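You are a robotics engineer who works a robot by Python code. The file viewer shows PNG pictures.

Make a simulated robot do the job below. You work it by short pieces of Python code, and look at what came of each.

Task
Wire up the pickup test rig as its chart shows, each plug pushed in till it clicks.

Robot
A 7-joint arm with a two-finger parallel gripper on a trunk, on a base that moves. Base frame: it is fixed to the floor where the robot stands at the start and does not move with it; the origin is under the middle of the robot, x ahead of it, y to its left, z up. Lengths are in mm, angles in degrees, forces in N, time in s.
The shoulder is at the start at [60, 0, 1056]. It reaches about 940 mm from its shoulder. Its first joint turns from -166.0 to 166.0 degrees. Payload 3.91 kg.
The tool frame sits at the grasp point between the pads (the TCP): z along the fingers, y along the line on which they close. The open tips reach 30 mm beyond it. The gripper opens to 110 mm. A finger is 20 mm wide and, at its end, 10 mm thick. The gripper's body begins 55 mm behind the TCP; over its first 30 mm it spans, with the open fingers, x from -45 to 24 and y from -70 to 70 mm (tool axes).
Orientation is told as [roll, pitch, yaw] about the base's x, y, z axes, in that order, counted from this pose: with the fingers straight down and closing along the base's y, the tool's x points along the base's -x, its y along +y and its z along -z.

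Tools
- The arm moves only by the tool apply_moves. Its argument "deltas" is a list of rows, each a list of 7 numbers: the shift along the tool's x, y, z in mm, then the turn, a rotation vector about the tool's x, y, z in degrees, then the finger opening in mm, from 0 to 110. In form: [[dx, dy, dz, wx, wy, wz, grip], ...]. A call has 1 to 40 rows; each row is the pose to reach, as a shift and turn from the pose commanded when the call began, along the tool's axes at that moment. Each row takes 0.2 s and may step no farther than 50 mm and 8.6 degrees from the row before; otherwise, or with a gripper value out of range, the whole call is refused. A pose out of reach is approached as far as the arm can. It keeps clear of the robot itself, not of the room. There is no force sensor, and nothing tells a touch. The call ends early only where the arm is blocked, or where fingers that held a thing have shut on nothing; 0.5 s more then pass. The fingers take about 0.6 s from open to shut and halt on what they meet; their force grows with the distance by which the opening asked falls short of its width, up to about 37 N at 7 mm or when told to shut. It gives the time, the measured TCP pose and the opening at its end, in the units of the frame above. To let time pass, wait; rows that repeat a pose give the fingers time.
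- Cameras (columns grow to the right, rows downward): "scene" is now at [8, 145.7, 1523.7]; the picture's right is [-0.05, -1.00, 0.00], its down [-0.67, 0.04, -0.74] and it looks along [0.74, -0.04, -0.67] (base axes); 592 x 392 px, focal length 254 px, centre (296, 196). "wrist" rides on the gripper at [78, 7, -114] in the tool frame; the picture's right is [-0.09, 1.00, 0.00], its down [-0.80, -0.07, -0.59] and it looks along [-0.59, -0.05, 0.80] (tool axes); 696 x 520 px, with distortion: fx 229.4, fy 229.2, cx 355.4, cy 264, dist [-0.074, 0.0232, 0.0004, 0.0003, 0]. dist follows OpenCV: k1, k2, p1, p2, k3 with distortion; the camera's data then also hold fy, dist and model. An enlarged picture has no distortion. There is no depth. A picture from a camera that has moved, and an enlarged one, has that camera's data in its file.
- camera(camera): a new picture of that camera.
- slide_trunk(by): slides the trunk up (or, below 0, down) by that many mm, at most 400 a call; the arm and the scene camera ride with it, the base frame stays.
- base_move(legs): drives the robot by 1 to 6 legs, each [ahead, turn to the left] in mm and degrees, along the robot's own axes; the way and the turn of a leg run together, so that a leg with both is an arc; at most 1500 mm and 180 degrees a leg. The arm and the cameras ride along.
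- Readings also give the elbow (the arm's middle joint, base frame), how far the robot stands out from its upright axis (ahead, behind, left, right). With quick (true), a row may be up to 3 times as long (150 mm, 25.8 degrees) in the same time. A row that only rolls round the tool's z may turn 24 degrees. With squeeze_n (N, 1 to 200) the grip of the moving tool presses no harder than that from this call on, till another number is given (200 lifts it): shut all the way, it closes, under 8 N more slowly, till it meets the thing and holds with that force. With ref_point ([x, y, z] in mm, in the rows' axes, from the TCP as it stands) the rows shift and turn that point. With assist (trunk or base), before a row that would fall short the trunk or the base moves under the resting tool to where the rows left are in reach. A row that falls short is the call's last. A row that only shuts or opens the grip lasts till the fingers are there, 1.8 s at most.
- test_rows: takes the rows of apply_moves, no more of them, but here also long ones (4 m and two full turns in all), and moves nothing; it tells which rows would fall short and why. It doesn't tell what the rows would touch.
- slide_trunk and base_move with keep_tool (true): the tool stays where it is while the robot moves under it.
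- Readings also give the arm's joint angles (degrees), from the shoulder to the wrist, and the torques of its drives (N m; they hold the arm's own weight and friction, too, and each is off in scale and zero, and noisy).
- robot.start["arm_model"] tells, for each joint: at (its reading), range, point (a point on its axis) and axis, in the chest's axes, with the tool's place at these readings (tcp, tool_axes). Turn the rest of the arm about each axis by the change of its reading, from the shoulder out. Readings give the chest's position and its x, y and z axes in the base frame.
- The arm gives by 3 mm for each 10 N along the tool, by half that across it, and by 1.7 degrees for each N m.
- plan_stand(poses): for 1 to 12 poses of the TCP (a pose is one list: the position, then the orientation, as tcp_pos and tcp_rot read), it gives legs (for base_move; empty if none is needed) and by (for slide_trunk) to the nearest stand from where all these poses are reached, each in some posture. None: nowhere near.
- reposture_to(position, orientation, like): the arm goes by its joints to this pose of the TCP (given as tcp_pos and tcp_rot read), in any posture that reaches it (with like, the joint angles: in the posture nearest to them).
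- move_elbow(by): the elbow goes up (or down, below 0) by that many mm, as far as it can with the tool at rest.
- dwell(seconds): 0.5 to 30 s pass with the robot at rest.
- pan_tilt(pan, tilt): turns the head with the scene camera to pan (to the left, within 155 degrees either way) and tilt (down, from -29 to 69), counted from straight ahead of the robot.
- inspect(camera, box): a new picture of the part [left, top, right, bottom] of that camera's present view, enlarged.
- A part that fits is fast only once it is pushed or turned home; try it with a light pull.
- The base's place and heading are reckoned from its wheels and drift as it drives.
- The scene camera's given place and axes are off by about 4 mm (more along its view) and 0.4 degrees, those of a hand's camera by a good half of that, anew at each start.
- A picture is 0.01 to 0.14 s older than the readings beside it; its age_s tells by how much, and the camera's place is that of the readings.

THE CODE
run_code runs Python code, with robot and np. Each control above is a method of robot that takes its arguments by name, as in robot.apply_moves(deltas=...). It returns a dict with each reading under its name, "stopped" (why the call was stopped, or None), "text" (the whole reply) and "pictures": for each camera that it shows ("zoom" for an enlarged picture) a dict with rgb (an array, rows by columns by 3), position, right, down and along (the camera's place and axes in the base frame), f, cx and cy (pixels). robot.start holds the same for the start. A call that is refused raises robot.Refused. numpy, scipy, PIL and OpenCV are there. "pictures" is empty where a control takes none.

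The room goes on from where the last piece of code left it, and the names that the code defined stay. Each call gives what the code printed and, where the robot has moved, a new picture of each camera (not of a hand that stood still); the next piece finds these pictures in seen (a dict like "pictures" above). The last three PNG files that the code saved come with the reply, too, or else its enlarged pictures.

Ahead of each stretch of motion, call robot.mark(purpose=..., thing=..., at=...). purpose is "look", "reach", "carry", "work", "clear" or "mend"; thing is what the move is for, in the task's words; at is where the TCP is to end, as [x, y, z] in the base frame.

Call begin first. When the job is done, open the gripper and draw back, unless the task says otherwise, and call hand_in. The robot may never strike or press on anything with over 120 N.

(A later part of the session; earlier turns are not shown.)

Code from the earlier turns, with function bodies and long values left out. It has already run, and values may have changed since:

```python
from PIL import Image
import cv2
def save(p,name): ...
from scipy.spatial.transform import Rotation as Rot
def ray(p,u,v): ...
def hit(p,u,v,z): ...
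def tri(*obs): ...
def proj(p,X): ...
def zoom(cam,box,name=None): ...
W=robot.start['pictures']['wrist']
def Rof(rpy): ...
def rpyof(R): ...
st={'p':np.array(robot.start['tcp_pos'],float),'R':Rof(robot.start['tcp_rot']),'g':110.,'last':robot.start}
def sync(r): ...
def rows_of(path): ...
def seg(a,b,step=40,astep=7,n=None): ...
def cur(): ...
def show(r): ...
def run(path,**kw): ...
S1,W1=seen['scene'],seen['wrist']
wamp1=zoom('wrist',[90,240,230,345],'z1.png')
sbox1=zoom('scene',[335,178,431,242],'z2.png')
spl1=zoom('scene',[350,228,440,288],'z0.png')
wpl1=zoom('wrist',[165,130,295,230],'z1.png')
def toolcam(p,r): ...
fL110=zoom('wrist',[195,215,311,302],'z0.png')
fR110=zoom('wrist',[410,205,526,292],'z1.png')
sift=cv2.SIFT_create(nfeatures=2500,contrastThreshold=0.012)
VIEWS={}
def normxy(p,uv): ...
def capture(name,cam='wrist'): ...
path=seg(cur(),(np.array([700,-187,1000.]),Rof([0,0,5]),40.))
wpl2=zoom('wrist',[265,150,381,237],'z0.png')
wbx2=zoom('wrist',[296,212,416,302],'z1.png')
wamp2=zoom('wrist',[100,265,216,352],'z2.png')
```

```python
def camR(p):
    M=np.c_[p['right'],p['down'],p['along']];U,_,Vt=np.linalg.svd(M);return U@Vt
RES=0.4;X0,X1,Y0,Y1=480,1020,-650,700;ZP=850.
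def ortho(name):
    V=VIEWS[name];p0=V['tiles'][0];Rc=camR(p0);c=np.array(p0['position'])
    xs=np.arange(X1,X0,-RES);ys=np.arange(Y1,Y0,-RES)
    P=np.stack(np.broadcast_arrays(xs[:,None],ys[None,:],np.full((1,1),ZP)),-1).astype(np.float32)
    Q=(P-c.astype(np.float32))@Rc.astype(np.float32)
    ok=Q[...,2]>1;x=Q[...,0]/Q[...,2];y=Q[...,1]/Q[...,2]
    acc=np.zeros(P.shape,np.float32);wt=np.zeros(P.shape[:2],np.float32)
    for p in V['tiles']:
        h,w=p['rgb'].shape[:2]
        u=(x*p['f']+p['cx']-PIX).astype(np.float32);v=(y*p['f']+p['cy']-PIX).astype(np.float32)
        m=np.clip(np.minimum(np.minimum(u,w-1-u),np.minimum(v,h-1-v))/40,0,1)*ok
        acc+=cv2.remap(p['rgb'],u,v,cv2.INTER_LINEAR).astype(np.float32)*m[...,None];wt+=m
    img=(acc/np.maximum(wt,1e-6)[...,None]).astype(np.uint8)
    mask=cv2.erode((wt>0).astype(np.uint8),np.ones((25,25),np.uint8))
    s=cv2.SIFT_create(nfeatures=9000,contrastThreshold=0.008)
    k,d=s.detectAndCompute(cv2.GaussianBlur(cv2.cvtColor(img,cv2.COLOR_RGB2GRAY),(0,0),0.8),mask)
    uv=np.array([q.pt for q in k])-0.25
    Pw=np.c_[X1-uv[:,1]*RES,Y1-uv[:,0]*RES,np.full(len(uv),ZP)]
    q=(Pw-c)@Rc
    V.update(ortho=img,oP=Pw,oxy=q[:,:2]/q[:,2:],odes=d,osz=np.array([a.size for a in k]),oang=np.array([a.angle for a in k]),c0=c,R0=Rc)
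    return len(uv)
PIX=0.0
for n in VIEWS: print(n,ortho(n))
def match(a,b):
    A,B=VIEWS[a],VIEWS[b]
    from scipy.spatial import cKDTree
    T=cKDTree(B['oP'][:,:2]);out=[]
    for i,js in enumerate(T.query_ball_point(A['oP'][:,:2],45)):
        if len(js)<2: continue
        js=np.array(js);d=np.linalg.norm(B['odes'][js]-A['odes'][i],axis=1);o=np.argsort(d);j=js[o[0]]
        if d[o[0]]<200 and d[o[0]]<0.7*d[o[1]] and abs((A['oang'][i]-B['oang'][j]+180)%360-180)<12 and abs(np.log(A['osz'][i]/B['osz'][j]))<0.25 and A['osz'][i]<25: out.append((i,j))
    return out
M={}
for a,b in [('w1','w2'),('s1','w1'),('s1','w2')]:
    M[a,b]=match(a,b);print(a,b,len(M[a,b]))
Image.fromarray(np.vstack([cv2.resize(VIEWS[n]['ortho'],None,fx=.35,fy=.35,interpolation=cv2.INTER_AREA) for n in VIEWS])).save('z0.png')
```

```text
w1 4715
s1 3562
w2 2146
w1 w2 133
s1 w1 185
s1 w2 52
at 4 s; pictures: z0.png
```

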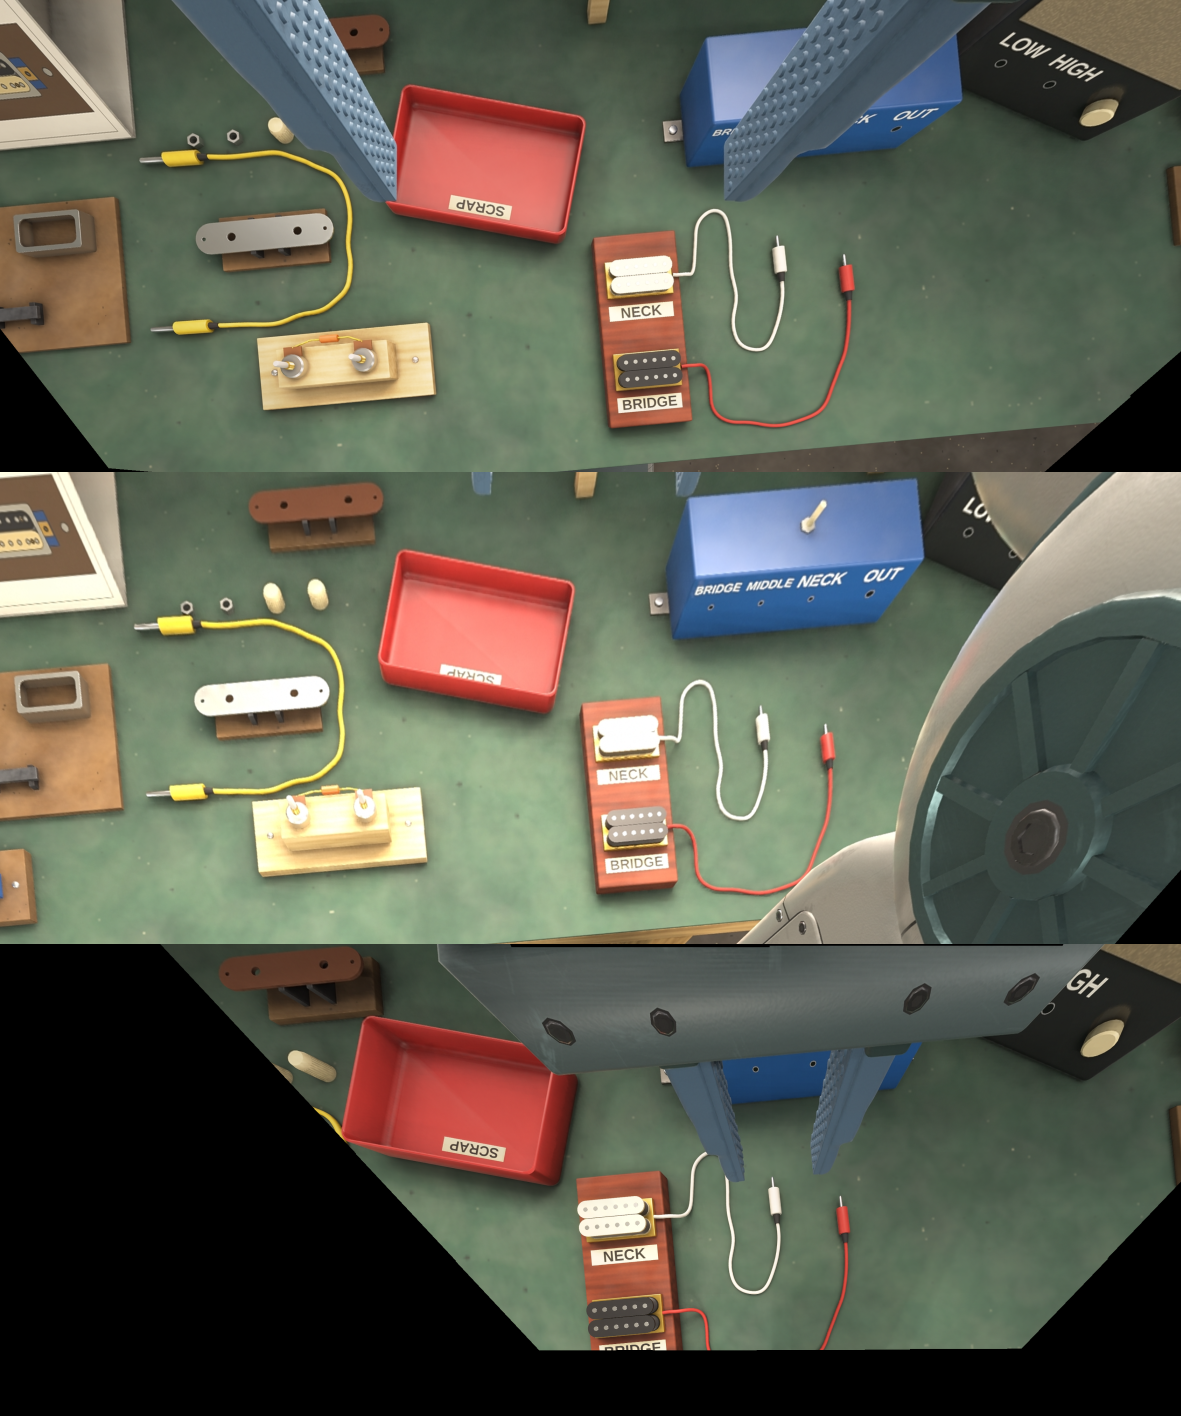

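```python
from scipy.optimize import least_squares
PIX=0.5
for n in VIEWS: ortho(n)
for a,b in list(M): M[a,b]=match(a,b)
TC=np.array([78.,7,-114]); 
RC=Rot.from_matrix([Rof(r_['tcp_rot']).T@camR(p_) for r_,p_ in [(robot.start,W),(VIEWS['w1']['read'],W1),(VIEWS['w2']['read'],wpl2)]]).mean().as_matrix()
def nx(p,u,v): return np.array([(u+PIX-p['cx'])/p['f'],(v+PIX-p['cy'])/p['f']])
MAN={}
def man(name,view,p,u,v): MAN.setdefault(name,{})[view]=nx(p,u,v)
for a in [('wtip','s1',spl1,218,90),('wtip','w1',wpl1,416,443),('wtip','w2',wpl2,556,434),('rtip','s1',spl1,377,118),('rtip','w1',wpl1,233,413),('rtip','w2',wpl2,190,341),
 ('wback','s1',spl1,260,171),('wback','w1',wpl1,359,331),('wback','w2',wpl2,529,186),('rback','s1',spl1,428,202),('rback','w1',wpl1,158,296),('rback','w2',wpl2,111,66),
 ('NECK','s1',sbox1,328.5,222.5),('NECK','w2',wbx2,191,481),('MID','s1',sbox1,237,232),('MID','w2',wbx2,424.5,465),('OUT','s1',sbox1,435,212),('OUT','w1',fL110,91,288),
 ('LOW','s1',sbox1,567,127),('LOW','w1',wamp1,466,231),('HIGH','w1',wamp1,355,207),('HIGH','w2',wamp2,512,314.5)]: man(*a)
FING=[(nx(fL110,467,90),10,-1,110.2),(nx(fL110,512,228),-10,-1,110.2),(nx(fR110,150,72),10,1,110.2),(nx(fR110,132,222),-10,1,110.2),(nx(wbx2,152,74),10,-1,40.2),(nx(wbx2,504,45),10,1,40.2)]
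def rv(v): return Rot.from_rotvec(np.radians(v)).as_matrix()
def poses(x,names):
    out={}
    for i,n in enumerate(names):
        V=VIEWS[n];e=x[15+6*i:21+6*i]
        if V['cam']=='wrist':
            Rt=V['R0']@RC.T; t=V['c0']-Rt@TC
            t=(t+np.array(V['read']['tcp_pos']))/2+e[:3]; Rt=rv(e[3:])@Rt
            out[n]=(t+Rt@(TC+x[0:3]),Rt@rv(x[3:6])@RC,t,Rt)
        else: out[n]=(V['c0']+x[6:9]+e[:3],rv(e[3:])@rv(x[9:12])@V['R0'],None,None)
    return out
def build():
    par={}
    def f(a):
        while par.setdefault(a,a)!=a: a=par[a]
        return a
    key=lambda n,i:(n,)+tuple(np.round(VIEWS[n]['oxy'][i],6))
    for (a,b),m in M.items():
        for i,j in m: par[f(key(a,i))]=f(key(b,j))
    G={}
    for k in list(par): G.setdefault(f(k),[]).append(k)
    T=[{k[0]:np.array(k[1:]) for k in g} for g in G.values() if len({k[0] for k in g})==len(g)]
    return T+[t for t in MAN.values() if len(t)>1]
def solvepts(P,names,ti,vi,xy,N):
    C=np.array([P[n][0] for n in names])[vi];Rm=np.array([P[n][1] for n in names])[vi]
    d=np.einsum('nij,nj->ni',Rm,np.c_[xy,np.ones(len(xy))]);d/=np.linalg.norm(d,axis=1)[:,None]
    Mx=np.eye(3)-d[:,:,None]*d[:,None,:]
    dist=np.abs((C[:,2]-855)/np.minimum(d[:,2],-0.2));w=1/np.hypot(0.12,dist*0.0005)
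    A=np.zeros((N,3,3));b=np.zeros((N,3))
    np.add.at(A,ti,Mx*(w*w)[:,None,None]);np.add.at(b,ti,np.einsum('nij,nj->ni',Mx,C)*(w*w)[:,None])
    X=np.linalg.solve(A,b[...,None])[...,0]
    e=X[ti]-C; res=np.einsum('nij,nj->ni',Mx,e)*(w*dist/np.linalg.norm(e,axis=1))[:,None]
    return X,res
BA={}
def bundle():
    names=list(VIEWS);T=build();x=np.zeros(15+6*len(names))
    if 'x' in BA: x[:len(BA['x'])]=BA['x']
    sig=np.r_[[2.5]*3,[.3]*3,[5]*3,[.45]*3,1.5,1,1]
    for n in names: sig=np.r_[sig,[VIEWS[n].get('sp',.5)]*3,[VIEWS[n].get('sr',.07)]*3]
    for thr in (12,4,3,None):
        ti=np.array([i for i,t in enumerate(T) for _ in t]);vi=np.array([names.index(n) for t in T for n in t]);xy=np.array([v for t in T for v in t.values()])
        def fun(x):
            X,res=solvepts(poses(x,names),names,ti,vi,xy,len(T))
            nr=np.linalg.norm(res,axis=1)[:,None]+1e-9
            res=res*np.sqrt(np.log1p(nr**2/2)*2)/nr
            fr=[]
            for q,fx,s,g in FING:
                c=(rv(x[3:6])@RC).T@(np.array([fx+np.sign(fx)*x[13],s*(g/2+x[12]),30+x[14]])-TC-x[:3]);fr+=list((c[:2]/c[2]-q)*c[2]/0.4)
            return np.r_[res.ravel(),fr,x/sig]
        s=least_squares(fun,x,x_scale=sig,diff_step=None,max_nfev=40);x=s.x
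        X,res=solvepts(poses(x,names),names,ti,vi,xy,len(T));e=np.zeros(len(T));np.maximum.at(e,ti,np.linalg.norm(res,axis=1))
        if thr: T=[t for t,ee in zip(T,e) if ee<thr]
    cov=np.linalg.inv(s.jac.T@s.jac)
    BA.update(x=x,P=poses(x,names),X=X,T=T)
    print('tracks',len(T),'med',np.median(e));print('hand',x[:6],'sd',np.sqrt(np.diag(cov))[:6],'scene',x[6:12],'fing',x[12:15])
    for i,n in enumerate(names): print(n,(vi==i).sum(),x[15+6*i:21+6*i],'' if VIEWS[n]['cam']!='wrist' else f"tcp-cmd {BA['P'][n][2]-VIEWS[n]['cmd'][0]} rot {rpyof(BA['P'][n][3])}")
def pt(name):
    t=MAN[name];names=list(t)
    X,res=solvepts(BA['P'],names,np.zeros(len(t),int),np.arange(len(t)),np.array(list(t.values())),1);return X[0],np.linalg.norm(res,axis=1)
def fix(p,view):
    q=dict(p);c,Rm=BA['P'][view][:2];q.update(position=c,right=Rm[:,0],down=Rm[:,1],along=Rm[:,2],cx=p['cx']-PIX,cy=p['cy']-PIX);return q
def tableplane():
    X=BA['X'];z0=np.percentile(X[:,2],15);m=abs(X[:,2]-z0)<4
    for th in (2,1.2,.8,.8):
        A=np.c_[np.ones(len(X)),(X[:,0]-720)/100,(X[:,1]+190)/100];c=np.linalg.lstsq(A[m],X[m,2],rcond=None)[0];m=abs(A@c-X[:,2])<th
    print('table',c,m.sum());return c
bundle();tableplane()
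for n in MAN: print(n,*pt(n))
```

```text
tracks 238 med 0.2419125521687121
hand [ 0.78  0.58  4.03 -0.09 -0.27 -0.1 ] sd [0.76 0.4  1.32 0.12 0.18 0.13] scene [-7.14 -3.86  5.45 -0.58 -0.1   0.03] fing [ 0.65 -0.02 -0.39]
w1 223 [ 0.38 -0.05 -0.   -0.03 -0.01  0.04] tcp-cmd [ 0.85  0.62 -0.03] rot [-0.03  0.03  0.08]
s1 172 [-0.07 -0.04  0.05 -0.01 -0.    0.  ] 
w2 119 [-0.31  0.09 -0.06  0.02 -0.01 -0.02] tcp-cmd [1.44 0.44 0.49] rot [ 0.08 -0.16  5.15]
table [850.81   1.73   0.46] 55
wtip [ 749.32 -181.11  856.25] [1.83 0.73 0.4 ]
rtip [ 728.59 -255.67  856.41] [2.01 0.77 0.67]
wback [ 698.39 -186.67  854.91] [2.96 1.83 1.59]
rback [ 676.7  -261.28  857.43] [1.04 0.53 0.66]
NECK [ 839.8  -220.22  891.19] [0.2  0.09]
MID [ 834.93 -165.74  890.87] [0.3  0.14]
OUT [ 848.72 -287.01  888.12] [0.66 0.46]
LOW [ 917.4  -396.12  888.01] [0.35 0.26]
HIGH [ 893.89 -444.9   889.74] [0.05 0.04]
at 4 s; pictures: none, as the robot has not moved
```

```python
X=BA['X']
o=np.argsort(X[:,2])
for i in o[:110]: print(X[i],list(BA['T'][i]))
```

```text
[996.23  19.3  844.27] ['w1', 's1']
[770.25 207.03 844.49] ['w2', 'w1']
[ 651.91 -241.97  844.74] ['w1', 's1']
[853.66   0.63 845.26] ['w1', 's1']
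[702.08 413.38 847.37] ['w1', 's1']
[940.9  459.43 848.91] ['w1', 's1']
[510.15 310.7  848.93] ['w1', 's1']
[809.75 533.89 848.93] ['w1', 's1']
[904.47 451.02 848.96] ['w1', 's1']
[537.85 493.67 849.01] ['w1', 's1']
[617.37 572.76 849.04] ['w1', 's1']
[823.63 413.54 849.06] ['w1', 's1']
[734.89 228.42 849.07] ['w2', 'w1', 's1']
[697.97 376.86 849.1 ] ['w1', 's1']
[821.01 413.88 849.13] ['w1', 's1']
[624.78  97.43 849.14] ['w2', 'w1']
[554.12 296.27 849.19] ['w1', 's1']
[ 693.43 -348.64  849.25] ['w1', 's1']
[661.08 163.99 849.29] ['w1', 's1']
[638.03 170.1  849.34] ['w1', 's1']
[660.26 158.3  849.34] ['w1', 's1']
[842.7  575.01 849.35] ['w1', 's1']
[749.03 282.34 849.37] ['w1', 's1']
[ 746.72 -170.72  849.39] ['w1', 's1']
[776.02  34.2  849.45] ['w2', 'w1']
[ 751.03 -275.67  849.46] ['w2', 's1']
[549.47 213.88 849.5 ] ['w1', 's1']
[551.34 217.09 849.6 ] ['w1', 's1']
[632.04 449.32 849.68] ['w1', 's1']
[819.99 -23.72 849.7 ] ['w2', 'w1', 's1']
[ 755.53 -521.62  849.75] ['w2', 'w1']
[ 777.56 -256.18  849.78] ['w1', 's1']
[ 689.37 -351.71  849.86] ['w2', 'w1']
[ 681.92 -111.17  849.96] ['w2', 's1']
[820.73 410.85 850.01] ['w1', 's1']
[ 812.05 -284.45  850.06] ['w1', 's1']
[ 849.4  -335.91  850.08] ['w2', 'w1']
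[ 656.06 -205.29  850.09] ['w2', 's1']
[ 668.23 -289.21  850.21] ['w1', 's1']
[ 749.95 -278.19  850.35] ['w2', 'w1', 's1']
[ 820.5  -606.76  850.37] ['w2', 'w1']
[ 785.63 -215.34  850.42] ['w2', 's1']
[ 850.55 -583.75  850.52] ['w2', 'w1']
[ 783.26 -450.96  850.56] ['w2', 'w1']
[ 738.7  -321.2   850.59] ['w2', 'w1']
[ 765.51 -395.43  850.71] ['w2', 'w1']
[ 693.11 -353.16  850.81] ['w2', 'w1']
[ 682.31 -353.53  850.94] ['w2', 'w1']
[ 602.46 -425.26  851.07] ['w2', 'w1']
[741.68  33.17 851.14] ['w1', 's1']
[ 750.31 -280.49  851.49] ['w2', 'w1']
[ 700.85 -420.77  851.6 ] ['w2', 'w1']
[781.13 551.9  851.84] ['w1', 's1']
[ 872.18 -359.61  852.09] ['w2', 's1']
[ 684.29 -248.33  852.2 ] ['w1', 's1']
[870.29 -65.12 852.59] ['w1', 's1']
[663.89 403.61 852.63] ['w1', 's1']
[994.62  12.29 852.63] ['w1', 's1']
[644.56 536.22 853.39] ['w1', 's1']
[692.11 558.1  853.43] ['w1', 's1']
[791.05 173.73 853.45] ['w2', 'w1']
[779.85 129.47 853.48] ['w2', 'w1']
[788.17 172.14 853.49] ['w2', 'w1']
[783.79 173.92 853.49] ['w2', 'w1']
[789.08 169.71 853.52] ['w2', 'w1']
[779.58 151.68 853.53] ['w2', 'w1']
[787.07 158.23 853.54] ['w2', 'w1']
[781.43 148.26 853.54] ['w2', 'w1']
[785.91 170.65 853.54] ['w2', 'w1']
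[788.45 165.65 853.57] ['w2', 'w1']
[784.92 147.17 853.57] ['w2', 'w1', 's1']
[783.65 162.56 853.57] ['w2', 'w1']
[786.2  153.9  853.59] ['w2', 'w1', 's1']
[781.11 171.33 853.59] ['w2', 'w1']
[776.58 144.1  853.59] ['w2', 'w1']
[783.26 162.72 853.6 ] ['w2', 'w1']
[779.23 167.88 853.6 ] ['w2', 'w1']
[774.06 132.62 853.61] ['w2', 'w1']
[783.94 156.41 853.62] ['w2', 'w1']
[783.26 143.   853.62] ['w2', 'w1']
[784.22 150.07 853.63] ['w2', 'w1']
[777.59 159.11 853.63] ['w2', 'w1']
[777.1  133.83 853.63] ['w2', 'w1']
[779.52 163.37 853.63] ['w2', 'w1']
[780.16 144.99 853.64] ['w2', 'w1']
[772.61 136.04 853.66] ['w2', 'w1']
[776.84 148.84 853.68] ['w2', 'w1']
[780.44 125.58 853.69] ['w2', 'w1', 's1']
[774.87 129.44 853.72] ['w2', 'w1']
[680.98 570.86 854.11] ['w1', 's1']
[631.36 551.75 854.17] ['w1', 's1']
[711.34 438.42 854.4 ] ['w1', 's1']
[649.23 581.95 854.58] ['w1', 's1']
[677.26 679.07 854.63] ['w1', 's1']
[646.28 574.49 854.76] ['w1', 's1']
[739.15 681.76 854.76] ['w1', 's1']
[644.2  669.43 854.8 ] ['w1', 's1']
[ 698.39 -186.67  854.91] ['s1', 'w1', 'w2']
[658.26 572.01 854.96] ['w1', 's1']
[667.43 575.12 854.97] ['w1', 's1']
[741.59 681.86 854.97] ['w1', 's1']
[649.09 580.01 855.07] ['w1', 's1']
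[944.76 281.58 855.19] ['w2', 'w1']
[1003.07   31.01  855.45] ['w1', 's1']
[857.17 434.14 855.53] ['w1', 's1']
[ 700.35 -191.07  855.67] ['w1', 's1']
[ 703.68 -238.6   855.88] ['w2', 'w1']
[858.47 479.28 855.9 ] ['w1', 's1']
[819.46  27.72 856.02] ['w1', 's1']
[ 677.63 -257.89  856.24] ['w2', 's1']
at 4 s; pictures: none, as the robot has not moved
```

```python
q=fix(wpl2,'w2')
for n,(u,v) in dict(tip=(556,434),fL=(520,380),fR=(578,372),bL=(505,247),bR=(567,240),back=(529,186),rtip=(190,341),rfL=(140,280),rfR=(200,270),rbL=(97,135),rbR=(162,124),rback=(111,66)).items(): print(n,hit(q,u,v,856.25))
wf=(hit(q,520,380,856.25)+hit(q,578,372,856.25))/2;wb=(hit(q,505,247,856.25)+hit(q,567,240,856.25))/2
d=hit(q,556,434,856.25)-hit(q,529,186,856.25);yaw=np.degrees(np.arctan2(d[1],d[0]));d/=np.linalg.norm(d)
print(wf,wb,yaw,np.degrees(np.arctan2(*(wf-wb)[1::-1])))
g=wf-17*d;g[2]=884;print(g)
g_cmd=g-[0.8,0.3,0]
robot.mark(purpose='reach',thing='white neck pickup plug',at=g_cmd.tolist())
mid=(g_cmd+[0,0,25],Rof([0,0,yaw]),30.)
r=run(seg(cur(),mid,step=35)+seg(mid,(g_cmd,mid[1],30.),n=2))
capture('w3');wpl3=zoom('wrist',[296,185,416,275],'z0.png');wbx3=zoom('wrist',[296,215,416,305],'z1.png')
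```

```text
tip [ 749.35 -181.04  856.25]
fL [ 737.05 -188.64  856.25]
fR [ 735.25 -176.66  856.25]
bL [ 709.34 -191.43  856.25]
bR [ 707.94 -179.39  856.25]
back [ 697.71 -186.76  856.25]
rtip [ 728.71 -255.6   856.25]
rfL [ 716.07 -263.49  856.25]
rfR [ 714.04 -251.36  856.25]
rbL [ 688.72 -266.55  856.25]
rbR [ 686.75 -254.23  856.25]
rback [ 676.87 -261.7   856.25]
[ 736.15 -182.65  856.25] [ 708.64 -185.41  856.25] 6.321518689268292 5.729192775582702
[ 719.25 -184.52  884.  ]
{'stopped': None, 't': 5.5, 'tcp_pos': [720.1, -184.8, 881.7], 'tcp_rot': [0.2, 0.2, 6.0], 'opening': 30.0, 'joint angles': [18.3, 32.6, -6.4, 113.6, 6.2, 34.4, -35.0], 'joint torques': [0.41, -24.05, -0.39, -4.04, -0.02, -0.04, -0.04], 'elbow': [521.8, -77.3, 1356.5], 'chest position': [237.2, -0.7, 1055.9]}
cmd [ 718.45 -184.82  884.  ] [0.   0.   6.32] err [ 1.65  0.02 -2.3 ]
w3 1292 features
at 6 s; pictures: scene, wrist, z0.png, z1.png
```

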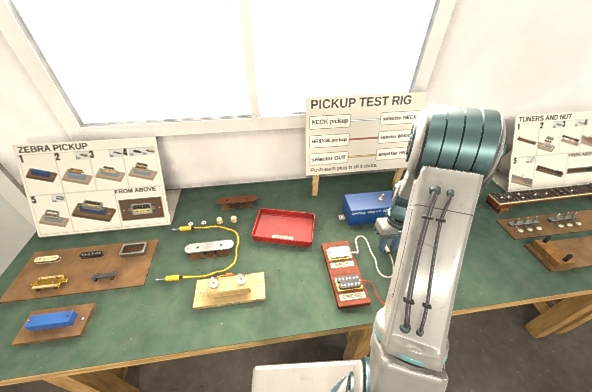

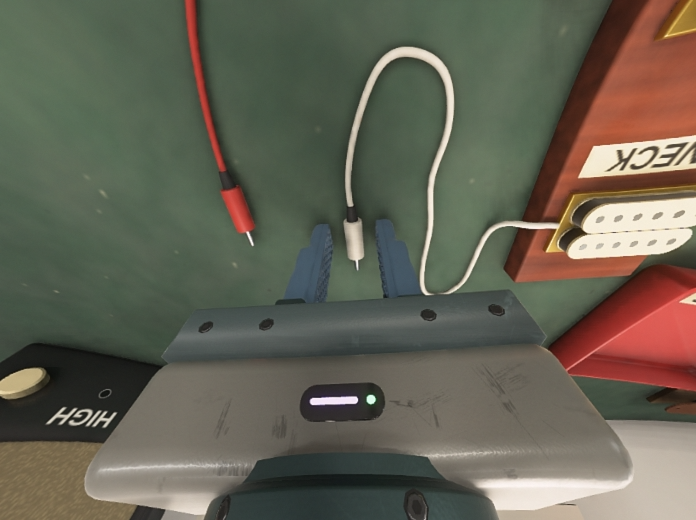

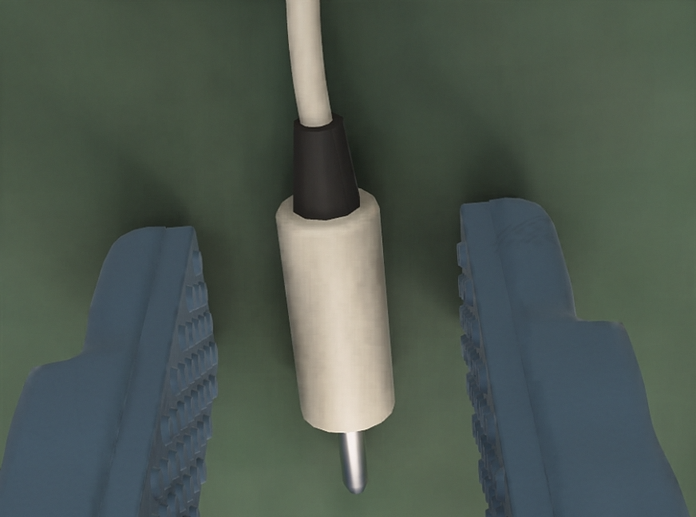

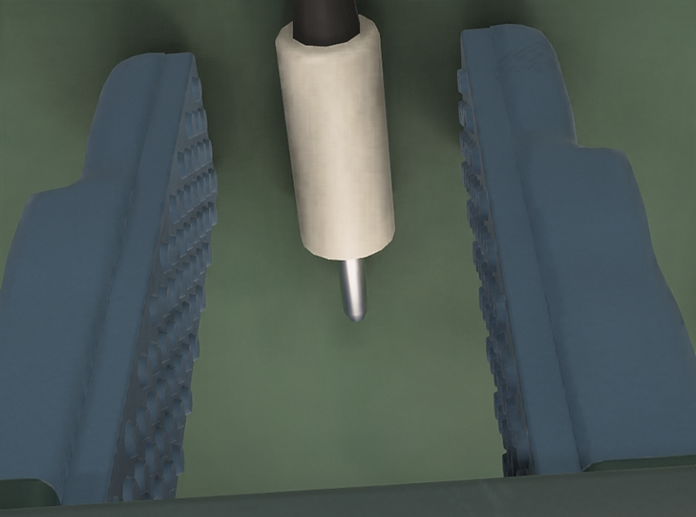

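```python
def addview(n,others):
    ortho(n)
    for o in others: M[o,n]=match(o,n);print(o,n,len(M[o,n]),end='; ')
    print()
def tableplane():
    X=BA['X'];z=X[:,2];zs=np.arange(845,853,.1);z0=zs[np.argmax([(abs(z-a)<.6).sum() for a in zs])];m=abs(z-z0)<1.3
    for th in (1,.8,.8):
        A=np.c_[np.ones(len(X)),(X[:,0]-720)/100,(X[:,1]+190)/100];c=np.linalg.lstsq(A[m],X[m,2],rcond=None)[0];m=abs(A@c-X[:,2])<th
    print('table',c,m.sum());return c
addview('w3',['w1','w2','s1'])
man('wtip','w3',wpl3,356.5,491)
h3=zoom('wrist',[50,350,166,437],'z0.png');rp3=zoom('wrist',[180,165,296,252],'z1.png')
del MAN['wback'],MAN['rback']
bundle();tableplane()
for n in MAN: print(n,*pt(n))
print(BA['P']['w3'][2], proj(fix(h3,'w3'),pt('HIGH')[0]))
```

```text
w1 w3 56; w2 w3 76; s1 w3 19; 
tracks 262 med 0.24409087481845848
hand [ 0.53  0.5   4.04 -0.1  -0.18 -0.12] sd [0.72 0.35 1.31 0.1  0.14 0.13] scene [-6.63 -3.97  6.02 -0.56 -0.02  0.03] fing [ 0.63 -0.03 -0.31]
w1 227 [ 0.39 -0.02  0.01 -0.02 -0.02  0.02] tcp-cmd [ 0.86  0.65 -0.02] rot [-0.03  0.02  0.06]
s1 172 [-0.07 -0.04  0.06 -0.01 -0.    0.  ] 
w2 137 [-0.55  0.07 -0.2   0.04  0.02 -0.04] tcp-cmd [1.2  0.42 0.35] rot [ 0.1  -0.13  5.13]
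w3 71 [ 0.22 -0.01  0.11 -0.02 -0.02  0.04] tcp-cmd [ 1.75  0.29 -1.37] rot [0.1  0.24 6.11]
table [849.38  -0.16  -0.06] 47
wtip [ 748.93 -181.04  855.83] [1.88 0.71 0.26 0.36]
rtip [ 728.25 -255.71  855.73] [1.89 0.79 0.62]
NECK [ 839.63 -220.24  890.37] [0.19 0.09]
MID [ 834.71 -165.7   890.14] [0.3  0.14]
OUT [ 848.46 -286.99  887.35] [0.66 0.46]
LOW [ 917.19 -396.16  887.09] [0.35 0.26]
HIGH [ 893.84 -445.22  888.64] [0.08 0.06]
[ 720.2  -184.53  882.63] [321.41 259.44]
at 6 s; pictures: z0.png, z1.png
```

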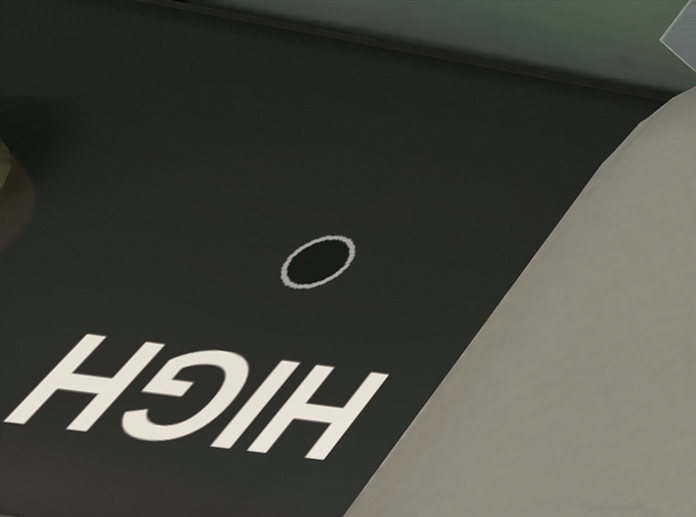

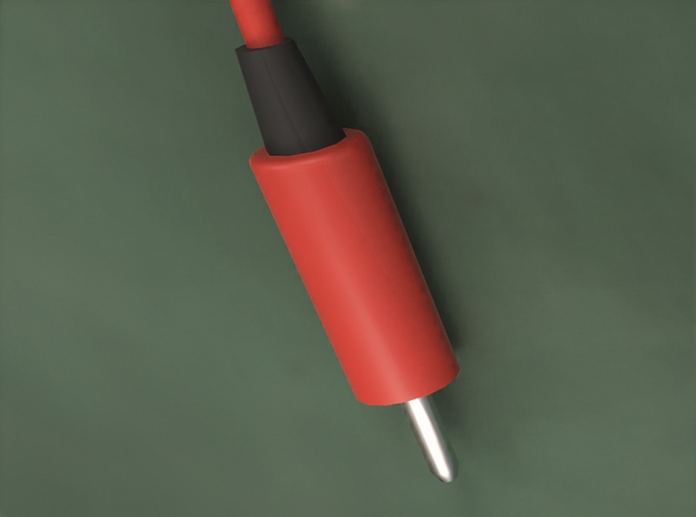

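```python
man('HIGH','w3',h3,318,262);man('rtip','w3',rp3,449,480)
p,R,g=cur();p=p+[-0.5,0,-1.8]
r=run([(p,R,22.),(p,R,0.)])
capture('w4');wpl4=zoom('wrist',[296,185,416,275],'z0.png')
addview('w4',['w2','w3']);bundle();print(BA['P']['w4'][2])
```

```text
{'stopped': None, 't': 6.2, 'tcp_pos': [719.9, -183.3, 882.7], 'tcp_rot': [0.1, 0.2, 6.0], 'opening': 10.5, 'joint angles': [18.4, 32.5, -6.4, 113.8, 6.2, 34.2, -35.1], 'joint torques': [-0.21, -22.25, -0.76, -4.05, -0.1, 0.12, 0.01], 'elbow': [516.4, -77.9, 1357.5], 'chest position': [237.2, -0.6, 1056.0]}
cmd [ 717.95 -184.82  882.2 ] [0.   0.   6.32] err [1.95 1.52 0.5 ]
w4 1244 features
w2 w4 82; w3 w4 238; 
tracks 367 med 0.24066794301601832
hand [ 0.56  0.46  4.36 -0.11 -0.23 -0.13] sd [0.7  0.33 1.31 0.09 0.13 0.13] scene [-6.55 -4.03  5.23 -0.55 -0.07  0.02] fing [ 0.58 -0.03 -0.23]
w1 227 [ 0.41 -0.08  0.   -0.03 -0.02  0.  ] tcp-cmd [ 0.87  0.59 -0.03] rot [-0.03  0.02  0.04]
s1 172 [-0.07 -0.04  0.05 -0.01 -0.    0.  ] 
w2 141 [-0.48  0.24  0.01  0.03  0.02 -0.06] tcp-cmd [1.28 0.59 0.56] rot [ 0.09 -0.14  5.11]
w3 176 [ 0.44  0.15  0.44 -0.04  0.01  0.02] tcp-cmd [ 1.96  0.45 -1.05] rot [0.08 0.27 6.09]
w4 164 [-0.32 -0.27 -0.55  0.04 -0.02  0.06] tcp-cmd [1.5  0.51 0.44] rot [0.04 0.21 6.09]
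[ 719.45 -184.31  882.64]
at 6 s; pictures: scene, wrist, z0.png
```

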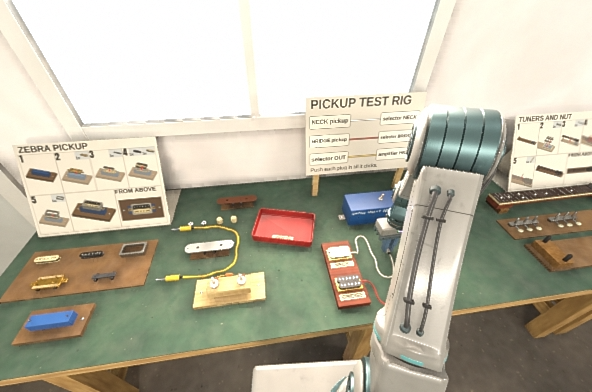

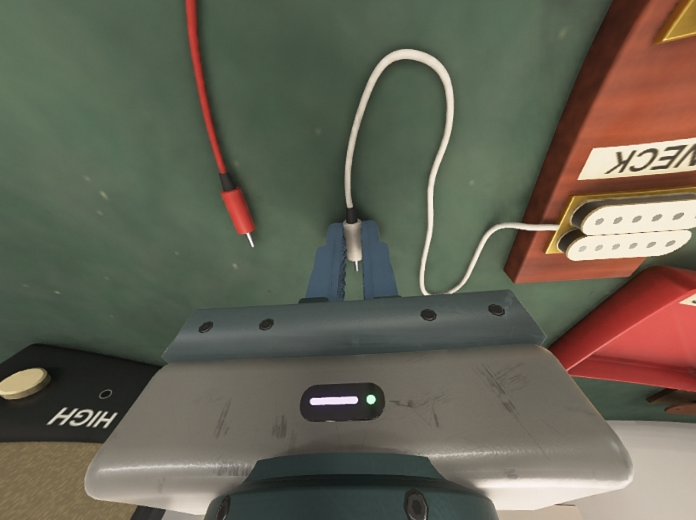

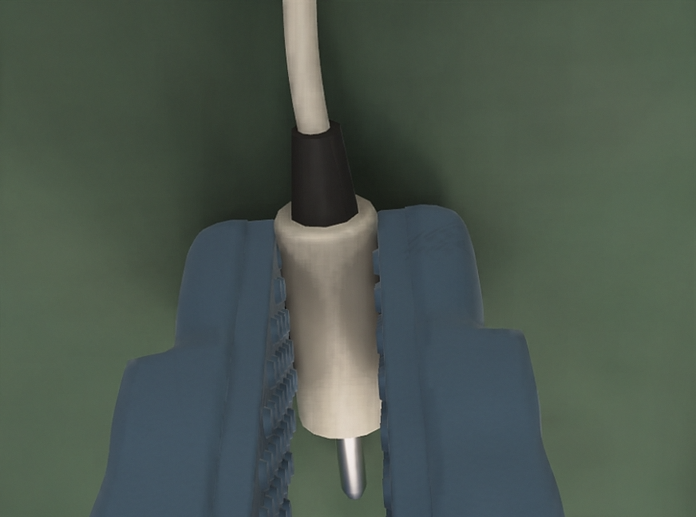

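```python
tb=tableplane()
for n in MAN: print(n,*pt(n))
q=fix(sbox1,'s1');S4=np.array([hit(q,u,v,889.5) for u,v in [(143.5,241.5),(237,232),(328.5,222.5),(435,212)]]);print(S4)
dd=S4[0]-S4[3];BOXYAW=np.degrees(np.arctan2(-dd[0],dd[1]));print(BOXYAW)
zt=pt('wtip')[0][2]
tipw=hit(fix(wpl4,'w4'),354,497,zt);_,_,t,Rt=BA['P']['w4'];tipT=Rt.T@(tipw-t);print(tipw,tipT)
NB=np.array([np.cos(np.radians(BOXYAW)),np.sin(np.radians(BOXYAW)),0])
Rb=Rof([0,0,BOXYAW]);goal=pt('NECK')[0]-6*NB-Rb@tipT-[0.8,0.4,0];print(goal)
def bez(a,b,ctrl,n,ease=True):
    (p0,Ra,g0),(p1,Rb_,g1)=a,b
    v=Rot.from_matrix(Ra.T@Rb_).as_rotvec();out=[]
    for s in np.arange(1,n+1)/n:
        t=(0.35*s+0.65*(3*s*s-2*s**3)) if ease else s
        P=[p0]+[np.array(c,float) for c in ctrl]+[p1]
        while len(P)>1: P=[P[i]*(1-t)+P[i+1]*t for i in range(len(P)-1)]
        out.append((P[0],Ra@Rot.from_rotvec(v*t).as_matrix(),g0+(g1-g0)*t))
    return out
robot.mark(purpose='carry',thing='white neck pickup plug to selector NECK',at=goal.tolist())
r=run(bez(cur(),(goal,Rb,0.),[st['p']+[0,0,35],goal-45*NB],9))
capture('w5');z5=zoom('wrist',[296,215,416,305],'z0.png')
addview('w5',['w1','w2','w3','w4','s1']);bundle()
```

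```text
table [849.59  -0.08  -0.07] 51
wtip [ 749.11 -180.9   856.05] [1.85 0.72 0.29 0.38]
rtip [ 728.4  -255.5   855.99] [1.84 0.77 0.73 0.2 ]
NECK [ 839.74 -220.1   890.6 ] [0.17 0.08]
MID [ 834.82 -165.6   890.38] [0.28 0.13]
OUT [ 848.47 -286.75  887.68] [0.66 0.46]
LOW [ 917.1  -395.81  887.48] [0.36 0.26]
HIGH [ 893.15 -444.27  889.56] [0.57 0.27 0.45]
[[ 830.37 -110.9   889.5 ]
 [ 835.45 -165.97  889.5 ]
 [ 840.66 -220.68  889.5 ]
 [ 846.37 -285.18  889.5 ]]
5.2457306240951995
[ 749.07 -181.16  856.05] [-29.87  -0.03  26.49]
[ 803.21 -223.74  917.09]
{'stopped': None, 't': 8.4, 'tcp_pos': [805.0, -223.4, 914.4], 'tcp_rot': [0.0, -0.2, 5.2], 'opening': 10.5, 'joint angles': [19.2, 39.2, -6.7, 93.1, 6.0, 47.9, -33.5], 'joint torques': [0.29, -27.92, -0.57, -5.04, 0.05, -0.04, -0.03], 'elbow': [550.6, -90.9, 1328.3], 'chest position': [237.3, -0.7, 1055.9]}
cmd [ 803.21 -223.74  917.09] [0.   0.   5.25] err [ 1.79  0.34 -2.69]
w5 1345 features
w1 w5 14; w2 w5 28; w3 w5 14; w4 w5 5; s1 w5 6; 
tracks 386 med 0.25415737232318864
hand [ 0.47  0.46  4.49 -0.11 -0.21 -0.13] sd [0.69 0.31 1.31 0.09 0.12 0.12] scene [-6.71 -4.04  5.23 -0.55 -0.07  0.02] fing [ 0.55 -0.04 -0.16]
w1 231 [ 0.43 -0.04  0.08 -0.02 -0.04  0.  ] tcp-cmd [0.89 0.63 0.05] rot [-0.03 -0.    0.04]
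s1 172 [-0.07 -0.04  0.05 -0.01 -0.    0.  ] 
w2 148 [-0.4   0.11 -0.    0.04 -0.01 -0.06] tcp-cmd [1.36 0.46 0.55] rot [ 0.09 -0.16  5.12]
w3 183 [ 0.58  0.06  0.3  -0.03  0.02  0.04] tcp-cmd [ 2.1   0.37 -1.18] rot [0.09 0.28 6.11]
w4 170 [-0.21 -0.36 -0.68  0.05 -0.05  0.06] tcp-cmd [1.6  0.42 0.31] rot [0.05 0.18 6.1 ]
w5 28 [-0.34  0.25  0.14 -0.04  0.07 -0.03] tcp-cmd [ 1.09  0.37 -1.23] rot [ 0.06 -0.18  5.12]
at 8 s; pictures: scene, wrist, z0.png
```

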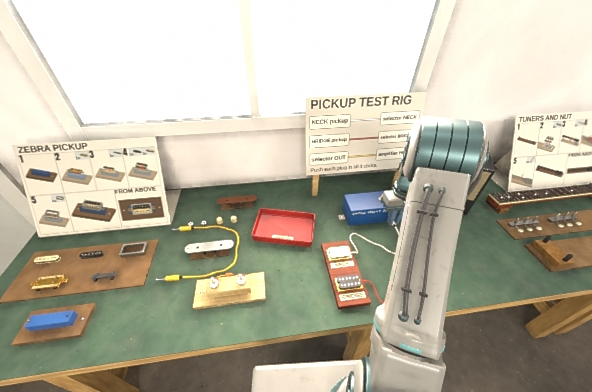

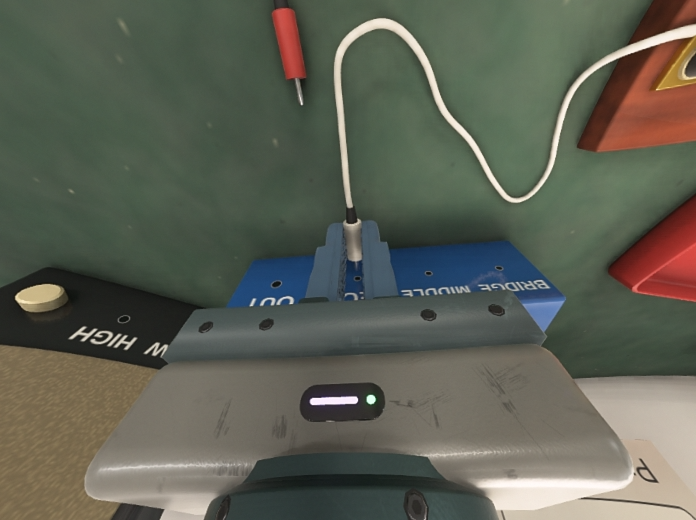

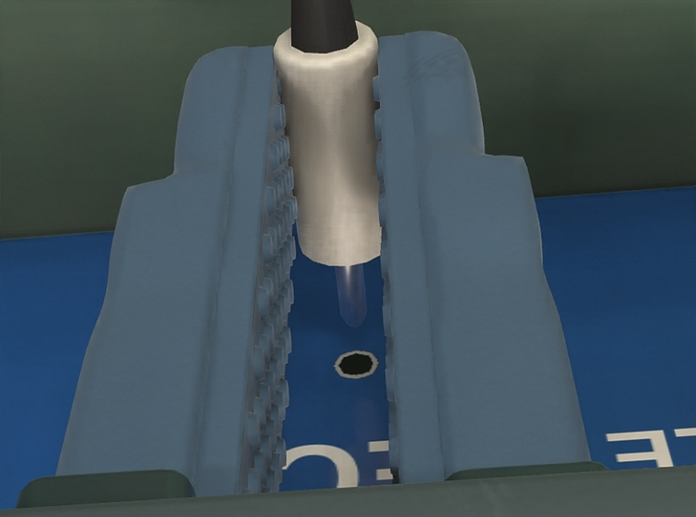

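```python
def sockfit(view,X,save_as=None,size=116,rad=5.):
    V=VIEWS[view];c,Rm=BA['P'][view][:2]
    f=dict(V['full']);f.update(position=c,right=Rm[:,0],down=Rm[:,1],along=Rm[:,2]);u,v=proj(f,X)
    l=min(max(u-size/2,0),696-size);t=min(max(v-size*.375,0),520-size*.75)
    p=zoom('wrist',[l,t,l+size,t+size*.75]);q=fix(p,view);uv=proj(q,X)
    k=int(rad*p['f']/((X-c)@Rm[:,2])*1.6)+6
    x0,y0=int(uv[0])-k,int(uv[1])-k
    crop=p['rgb'][max(y0,0):y0+2*k,max(x0,0):x0+2*k];x0,y0=max(x0,0),max(y0,0)
    g=crop.min(2).astype(float);th=(np.percentile(g,99.3)+np.median(g))/2
    n,lab,stt,cen=cv2.connectedComponentsWithStats((g<th).astype(np.uint8),connectivity=4)
    best=None
    for i in range(1,n):
        x,y,w,h,a=stt[i]
        if x>0 and y>0 and x+w<g.shape[1] and y+h<g.shape[0] and (best is None or a>stt[best][4]): best=i
    im=cv2.resize(crop,(300,300),interpolation=cv2.INTER_CUBIC).copy()
    if best is None: return p,None,im
    cc=cen[best];cv2.drawMarker(im,(int((cc[0]+.5)*300/crop.shape[1]),int((cc[1]+.5)*300/crop.shape[0])),(255,0,0))
    return p,cc+[x0,y0],im
man('BRIDGE','s1',sbox1,143.5,241.5)
ims=[]
for n,X in [('BRIDGE',S4[0]),('MID',pt('MID')[0]),('OUT',S4[3]),('HIGH',pt('HIGH')[0])]:
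    p,uv,im=sockfit('w5',X);ims.append(im);print(n,uv)
    if uv is not None: man(n,'w5',p,*uv)
man('NECK','w5',z5,356,364)
Image.fromarray(np.hstack(ims)).save('z1.png')
rp5=zoom('wrist',[240,35,356,122],'z2.png')
Image.fromarray(cv2.resize(z5['rgb'][240:400,270:430],None,fx=4,fy=4,interpolation=cv2.INTER_CUBIC)).save('z0.png')
bundle();tableplane()
for n in MAN: print(n,*pt(n))
def rel(view,sock,N):
    _,_,t,Rt=BA['P'][view];e=pt(sock)[0]-(t+Rt@tipT);L=np.cross([0,0,1],N)
    print('socket - tip: along, left, up',e@N,e@L,e[2]);return e
rel('w5','NECK',NB);print(proj(fix(z5,'w5'),BA['P']['w5'][2]+BA['P']['w5'][3]@tipT))
```

```text
BRIDGE [339.41 260.52]
MID [338.1  255.73]
OUT [357.11 259.5 ]
HIGH [339.86 255.92]
tracks 386 med 0.25381006644211146
hand [ 0.44  0.43  4.53 -0.12 -0.21 -0.14] sd [0.69 0.31 1.31 0.09 0.12 0.12] scene [-6.67 -4.15  5.24 -0.54 -0.07  0.03] fing [ 0.53 -0.04 -0.17]
w1 230 [ 0.44 -0.03  0.09 -0.03 -0.04  0.  ] tcp-cmd [0.9  0.64 0.06] rot [-0.03  0.    0.04]
s1 173 [-0.07 -0.04  0.05 -0.01 -0.    0.  ] 
w2 147 [-0.37  0.09 -0.    0.04 -0.01 -0.06] tcp-cmd [1.38 0.44 0.55] rot [ 0.1  -0.16  5.11]
w3 183 [ 0.59  0.06  0.3  -0.03  0.02  0.03] tcp-cmd [ 2.12  0.37 -1.19] rot [0.09 0.28 6.1 ]
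w4 170 [-0.19 -0.36 -0.69  0.05 -0.06  0.06] tcp-cmd [1.62 0.42 0.3 ] rot [0.05 0.17 6.09]
w5 32 [-0.38  0.27  0.18 -0.03  0.07 -0.01] tcp-cmd [ 1.05  0.4  -1.2 ] rot [ 0.07 -0.18  5.13]
table [849.19  -0.14  -0.08] 54
wtip [ 749.42 -180.98  855.62] [1.77 0.63 0.15 0.33]
rtip [ 728.73 -255.67  855.51] [1.75 0.66 0.61 0.09]
NECK [ 840.6  -220.32  889.78] [0.32 0.17 0.16]
MID [ 835.64 -165.7   889.53] [0.42 0.43 0.22]
OUT [ 847.42 -285.27  889.03] [0.95 0.94 0.36]
LOW [ 917.27 -395.7   887.35] [0.34 0.25]
HIGH [ 893.61 -444.56  889.08] [0.48 0.07 0.16 0.34]
BRIDGE [ 830.74 -110.88  889.19] [0.12 0.05]
socket - tip: along, left, up 6.510816416560065 -0.25487259382556715 0.2862373581046995
[353.97 325.2 ]
at 8 s; pictures: z1.png, z2.png, z0.png
```

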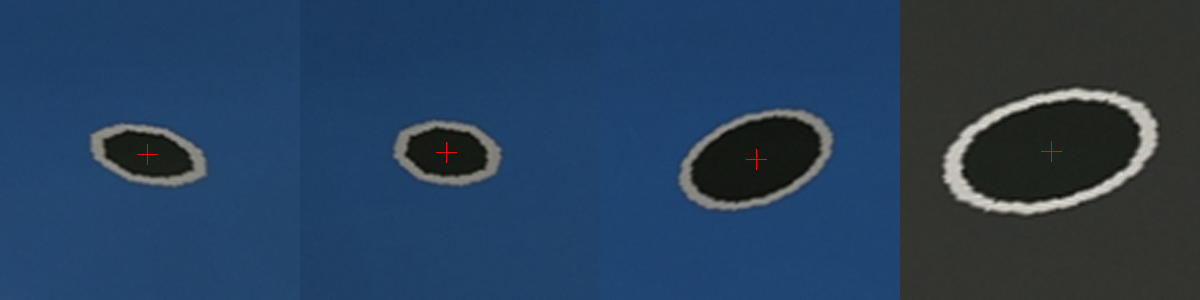

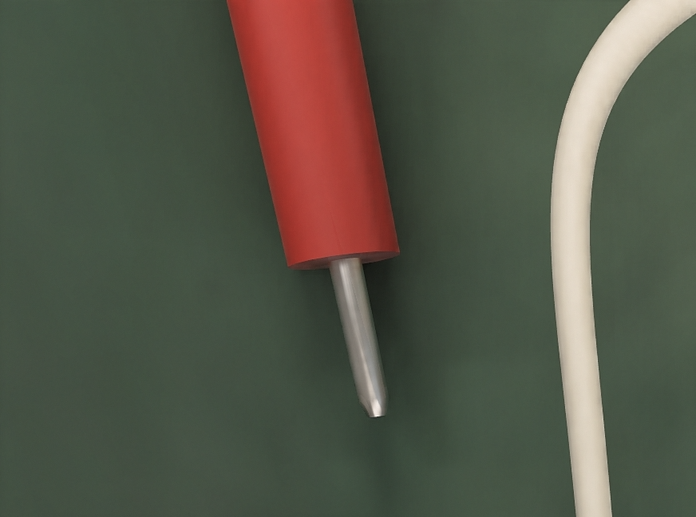

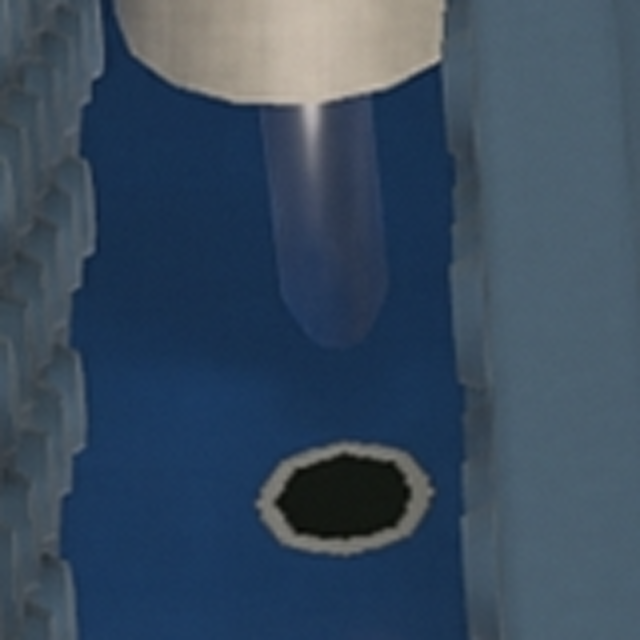

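```python
_,_,t,Rt=BA['P']['w4'];tipT=Rt.T@(hit(fix(wpl4,'w4'),354,495,855.25)-t);print(tipT)
e=rel('w5','NECK',NB)
p,R,g=cur();goal=p+e-0.8*NB
robot.mark(purpose='work',thing='push white plug into selector NECK',at=(goal+15*NB).tolist())
r=run(seg(cur(),(goal,R,0.),n=2))
def boxview(n,others,socks=('BRIDGE','MID','OUT','HIGH')):
    capture(n);addview(n,others);bundle_q();ims=[]
    for s_ in socks:
        p,uv,im=sockfit(n,pt(s_)[0]);ims.append(im)
        if uv is not None and np.linalg.norm(uv-proj(fix(p,n),pt(s_)[0]))<12: man(s_,n,p,*uv)
        else: print('miss',s_)
    bundle_q();print(n,'tcp',BA['P'][n][2],'-cmd',BA['P'][n][2]-st['p'],rpyof(BA['P'][n][3]))
import io,contextlib
def bundle_q():
    with contextlib.redirect_stdout(io.StringIO()): bundle()
import time;t0=time.time()
boxview('w6',['w2','w5']);print(time.time()-t0)
z6=zoom('wrist',[296,215,416,305],'z0.png');rel('w6','NECK',NB)
```

```text
[-29.98  -0.04  27.16]
socket - tip: along, left, up 6.399545946716306 -0.24952133090958148 0.9581211834109808
{'stopped': None, 't': 9.3, 'tcp_pos': [810.1, -222.3, 916.7], 'tcp_rot': [0.0, -0.3, 5.2], 'opening': 10.5, 'joint angles': [18.9, 39.7, -6.7, 91.9, 6.0, 48.5, -33.1], 'joint torques': [0.14, -28.33, -0.91, -5.71, -0.1, 0.09, 0.02], 'elbow': [552.0, -94.9, 1323.2], 'chest position': [237.2, -0.7, 1055.9]}
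cmd [ 808.81 -223.48  918.04] [0.   0.   5.25] err [ 1.29  1.18 -1.34]
w6 1447 features
w2 w6 14; w5 w6 323; 
w6 tcp [ 810.07 -222.54  916.85] -cmd [ 1.26  0.94 -1.19] [ 0.02 -0.24  5.11]
35.18876028060913
socket - tip: along, left, up 0.6310870890178177 -0.52487329207905 -0.36147978236294875
at 9 s; pictures: scene, wrist, z0.png
```

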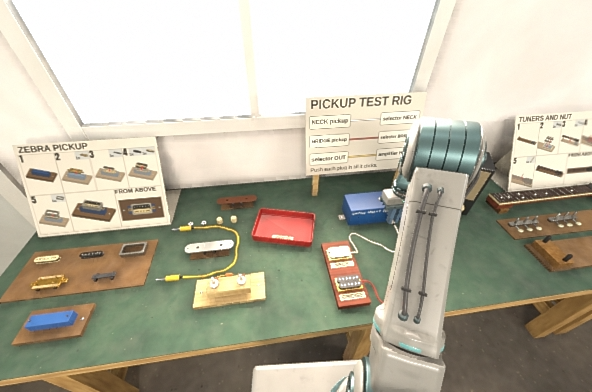

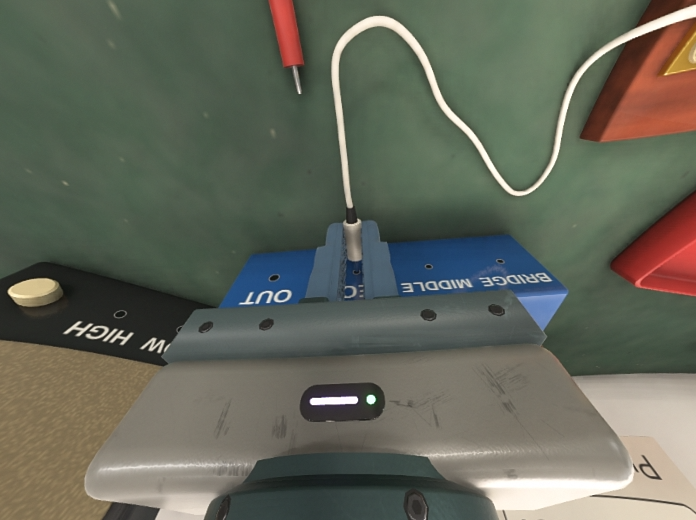

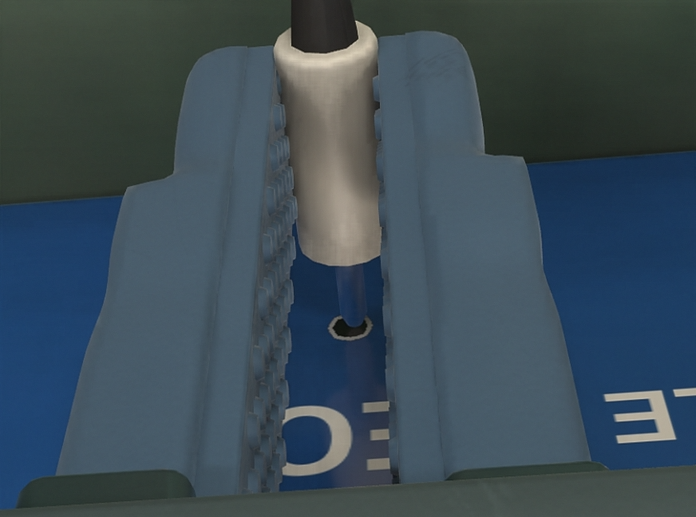

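```python
LB=np.cross([0,0,1],NB)
p,R,g=cur();a=(p-0.7*LB+0.6*NB-[0,0,0.25],R,0.);b=(a[0]+4*NB,R,0.)
r=run([a]+seg(a,b,n=2))
z7=zoom('wrist',[296,215,416,305],'z0.png')
def quickpose(ref,socks):
    # hand pose from the sockets seen now (PnP with the reading as prior)
    full=robot.camera(camera='wrist')['pictures']['wrist'];x=BA['x']
    Rt=camR(full)@RC.T;t=(full['position']-Rt@TC+np.array(st['last']['tcp_pos']))/2
    def P(e):
        R_=rv(e[3:])@Rt;t_=t+e[:3];return (t_+R_@(TC+x[:3]),R_@rv(x[3:6])@RC,t_,R_)
    VIEWS['tmp']=dict(full=full);BA['P']['tmp']=P(np.zeros(6));obs=[]
    for s_ in socks:
        X=pt(s_)[0];p,uv,im=sockfit('tmp',X)
        if uv is not None and np.linalg.norm(uv-proj(fix(p,'tmp'),X))<22: obs.append((X,nx(p,*uv)))
    del VIEWS['tmp']
    def f(e):
        c,Rm=P(e)[:2];o=[]
        for X,q in obs:
            d=Rm.T@(X-c);o+=list((d[:2]/d[2]-q)*d[2]/0.08)
        return np.r_[o,e[:3]/.6,e[3:]/.07]
    s=least_squares(f,np.zeros(6));BA['P']['tmp']=P(s.x);t_=BA['P']['tmp'][2]
    print(len(obs),'socks; tcp',t_,'-cmd',t_-st['p'],rpyof(BA['P']['tmp'][3]),'cost',s.cost)
quickpose('w6',['BRIDGE','MID','OUT','HIGH']);rel('tmp','NECK',NB)
```

```text
{'stopped': None, 't': 10.4, 'tcp_pos': [814.0, -222.8, 916.9], 'tcp_rot': [0.2, 0.1, 5.3], 'opening': 10.5, 'joint angles': [18.8, 40.5, -6.7, 90.5, 5.9, 49.5, -32.9], 'joint torques': [-0.57, -30.58, -1.09, -6.47, -0.03, -0.46, 0.06], 'elbow': [555.5, -92.6, 1319.8], 'chest position': [237.1, -0.6, 1055.9]}
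cmd [ 813.45 -223.76  917.79] [0.   0.   5.25] err [ 0.55  0.96 -0.89]
4 socks; tcp [ 814.67 -222.89  916.66] -cmd [ 1.21  0.86 -1.14] [0.13 0.11 5.16] cost 1.6420638040336846
socket - tip: along, left, up -3.7484451643318426 0.1698367424404721 0.01667761036412685
at 10 s; pictures: scene, wrist, z0.png
```

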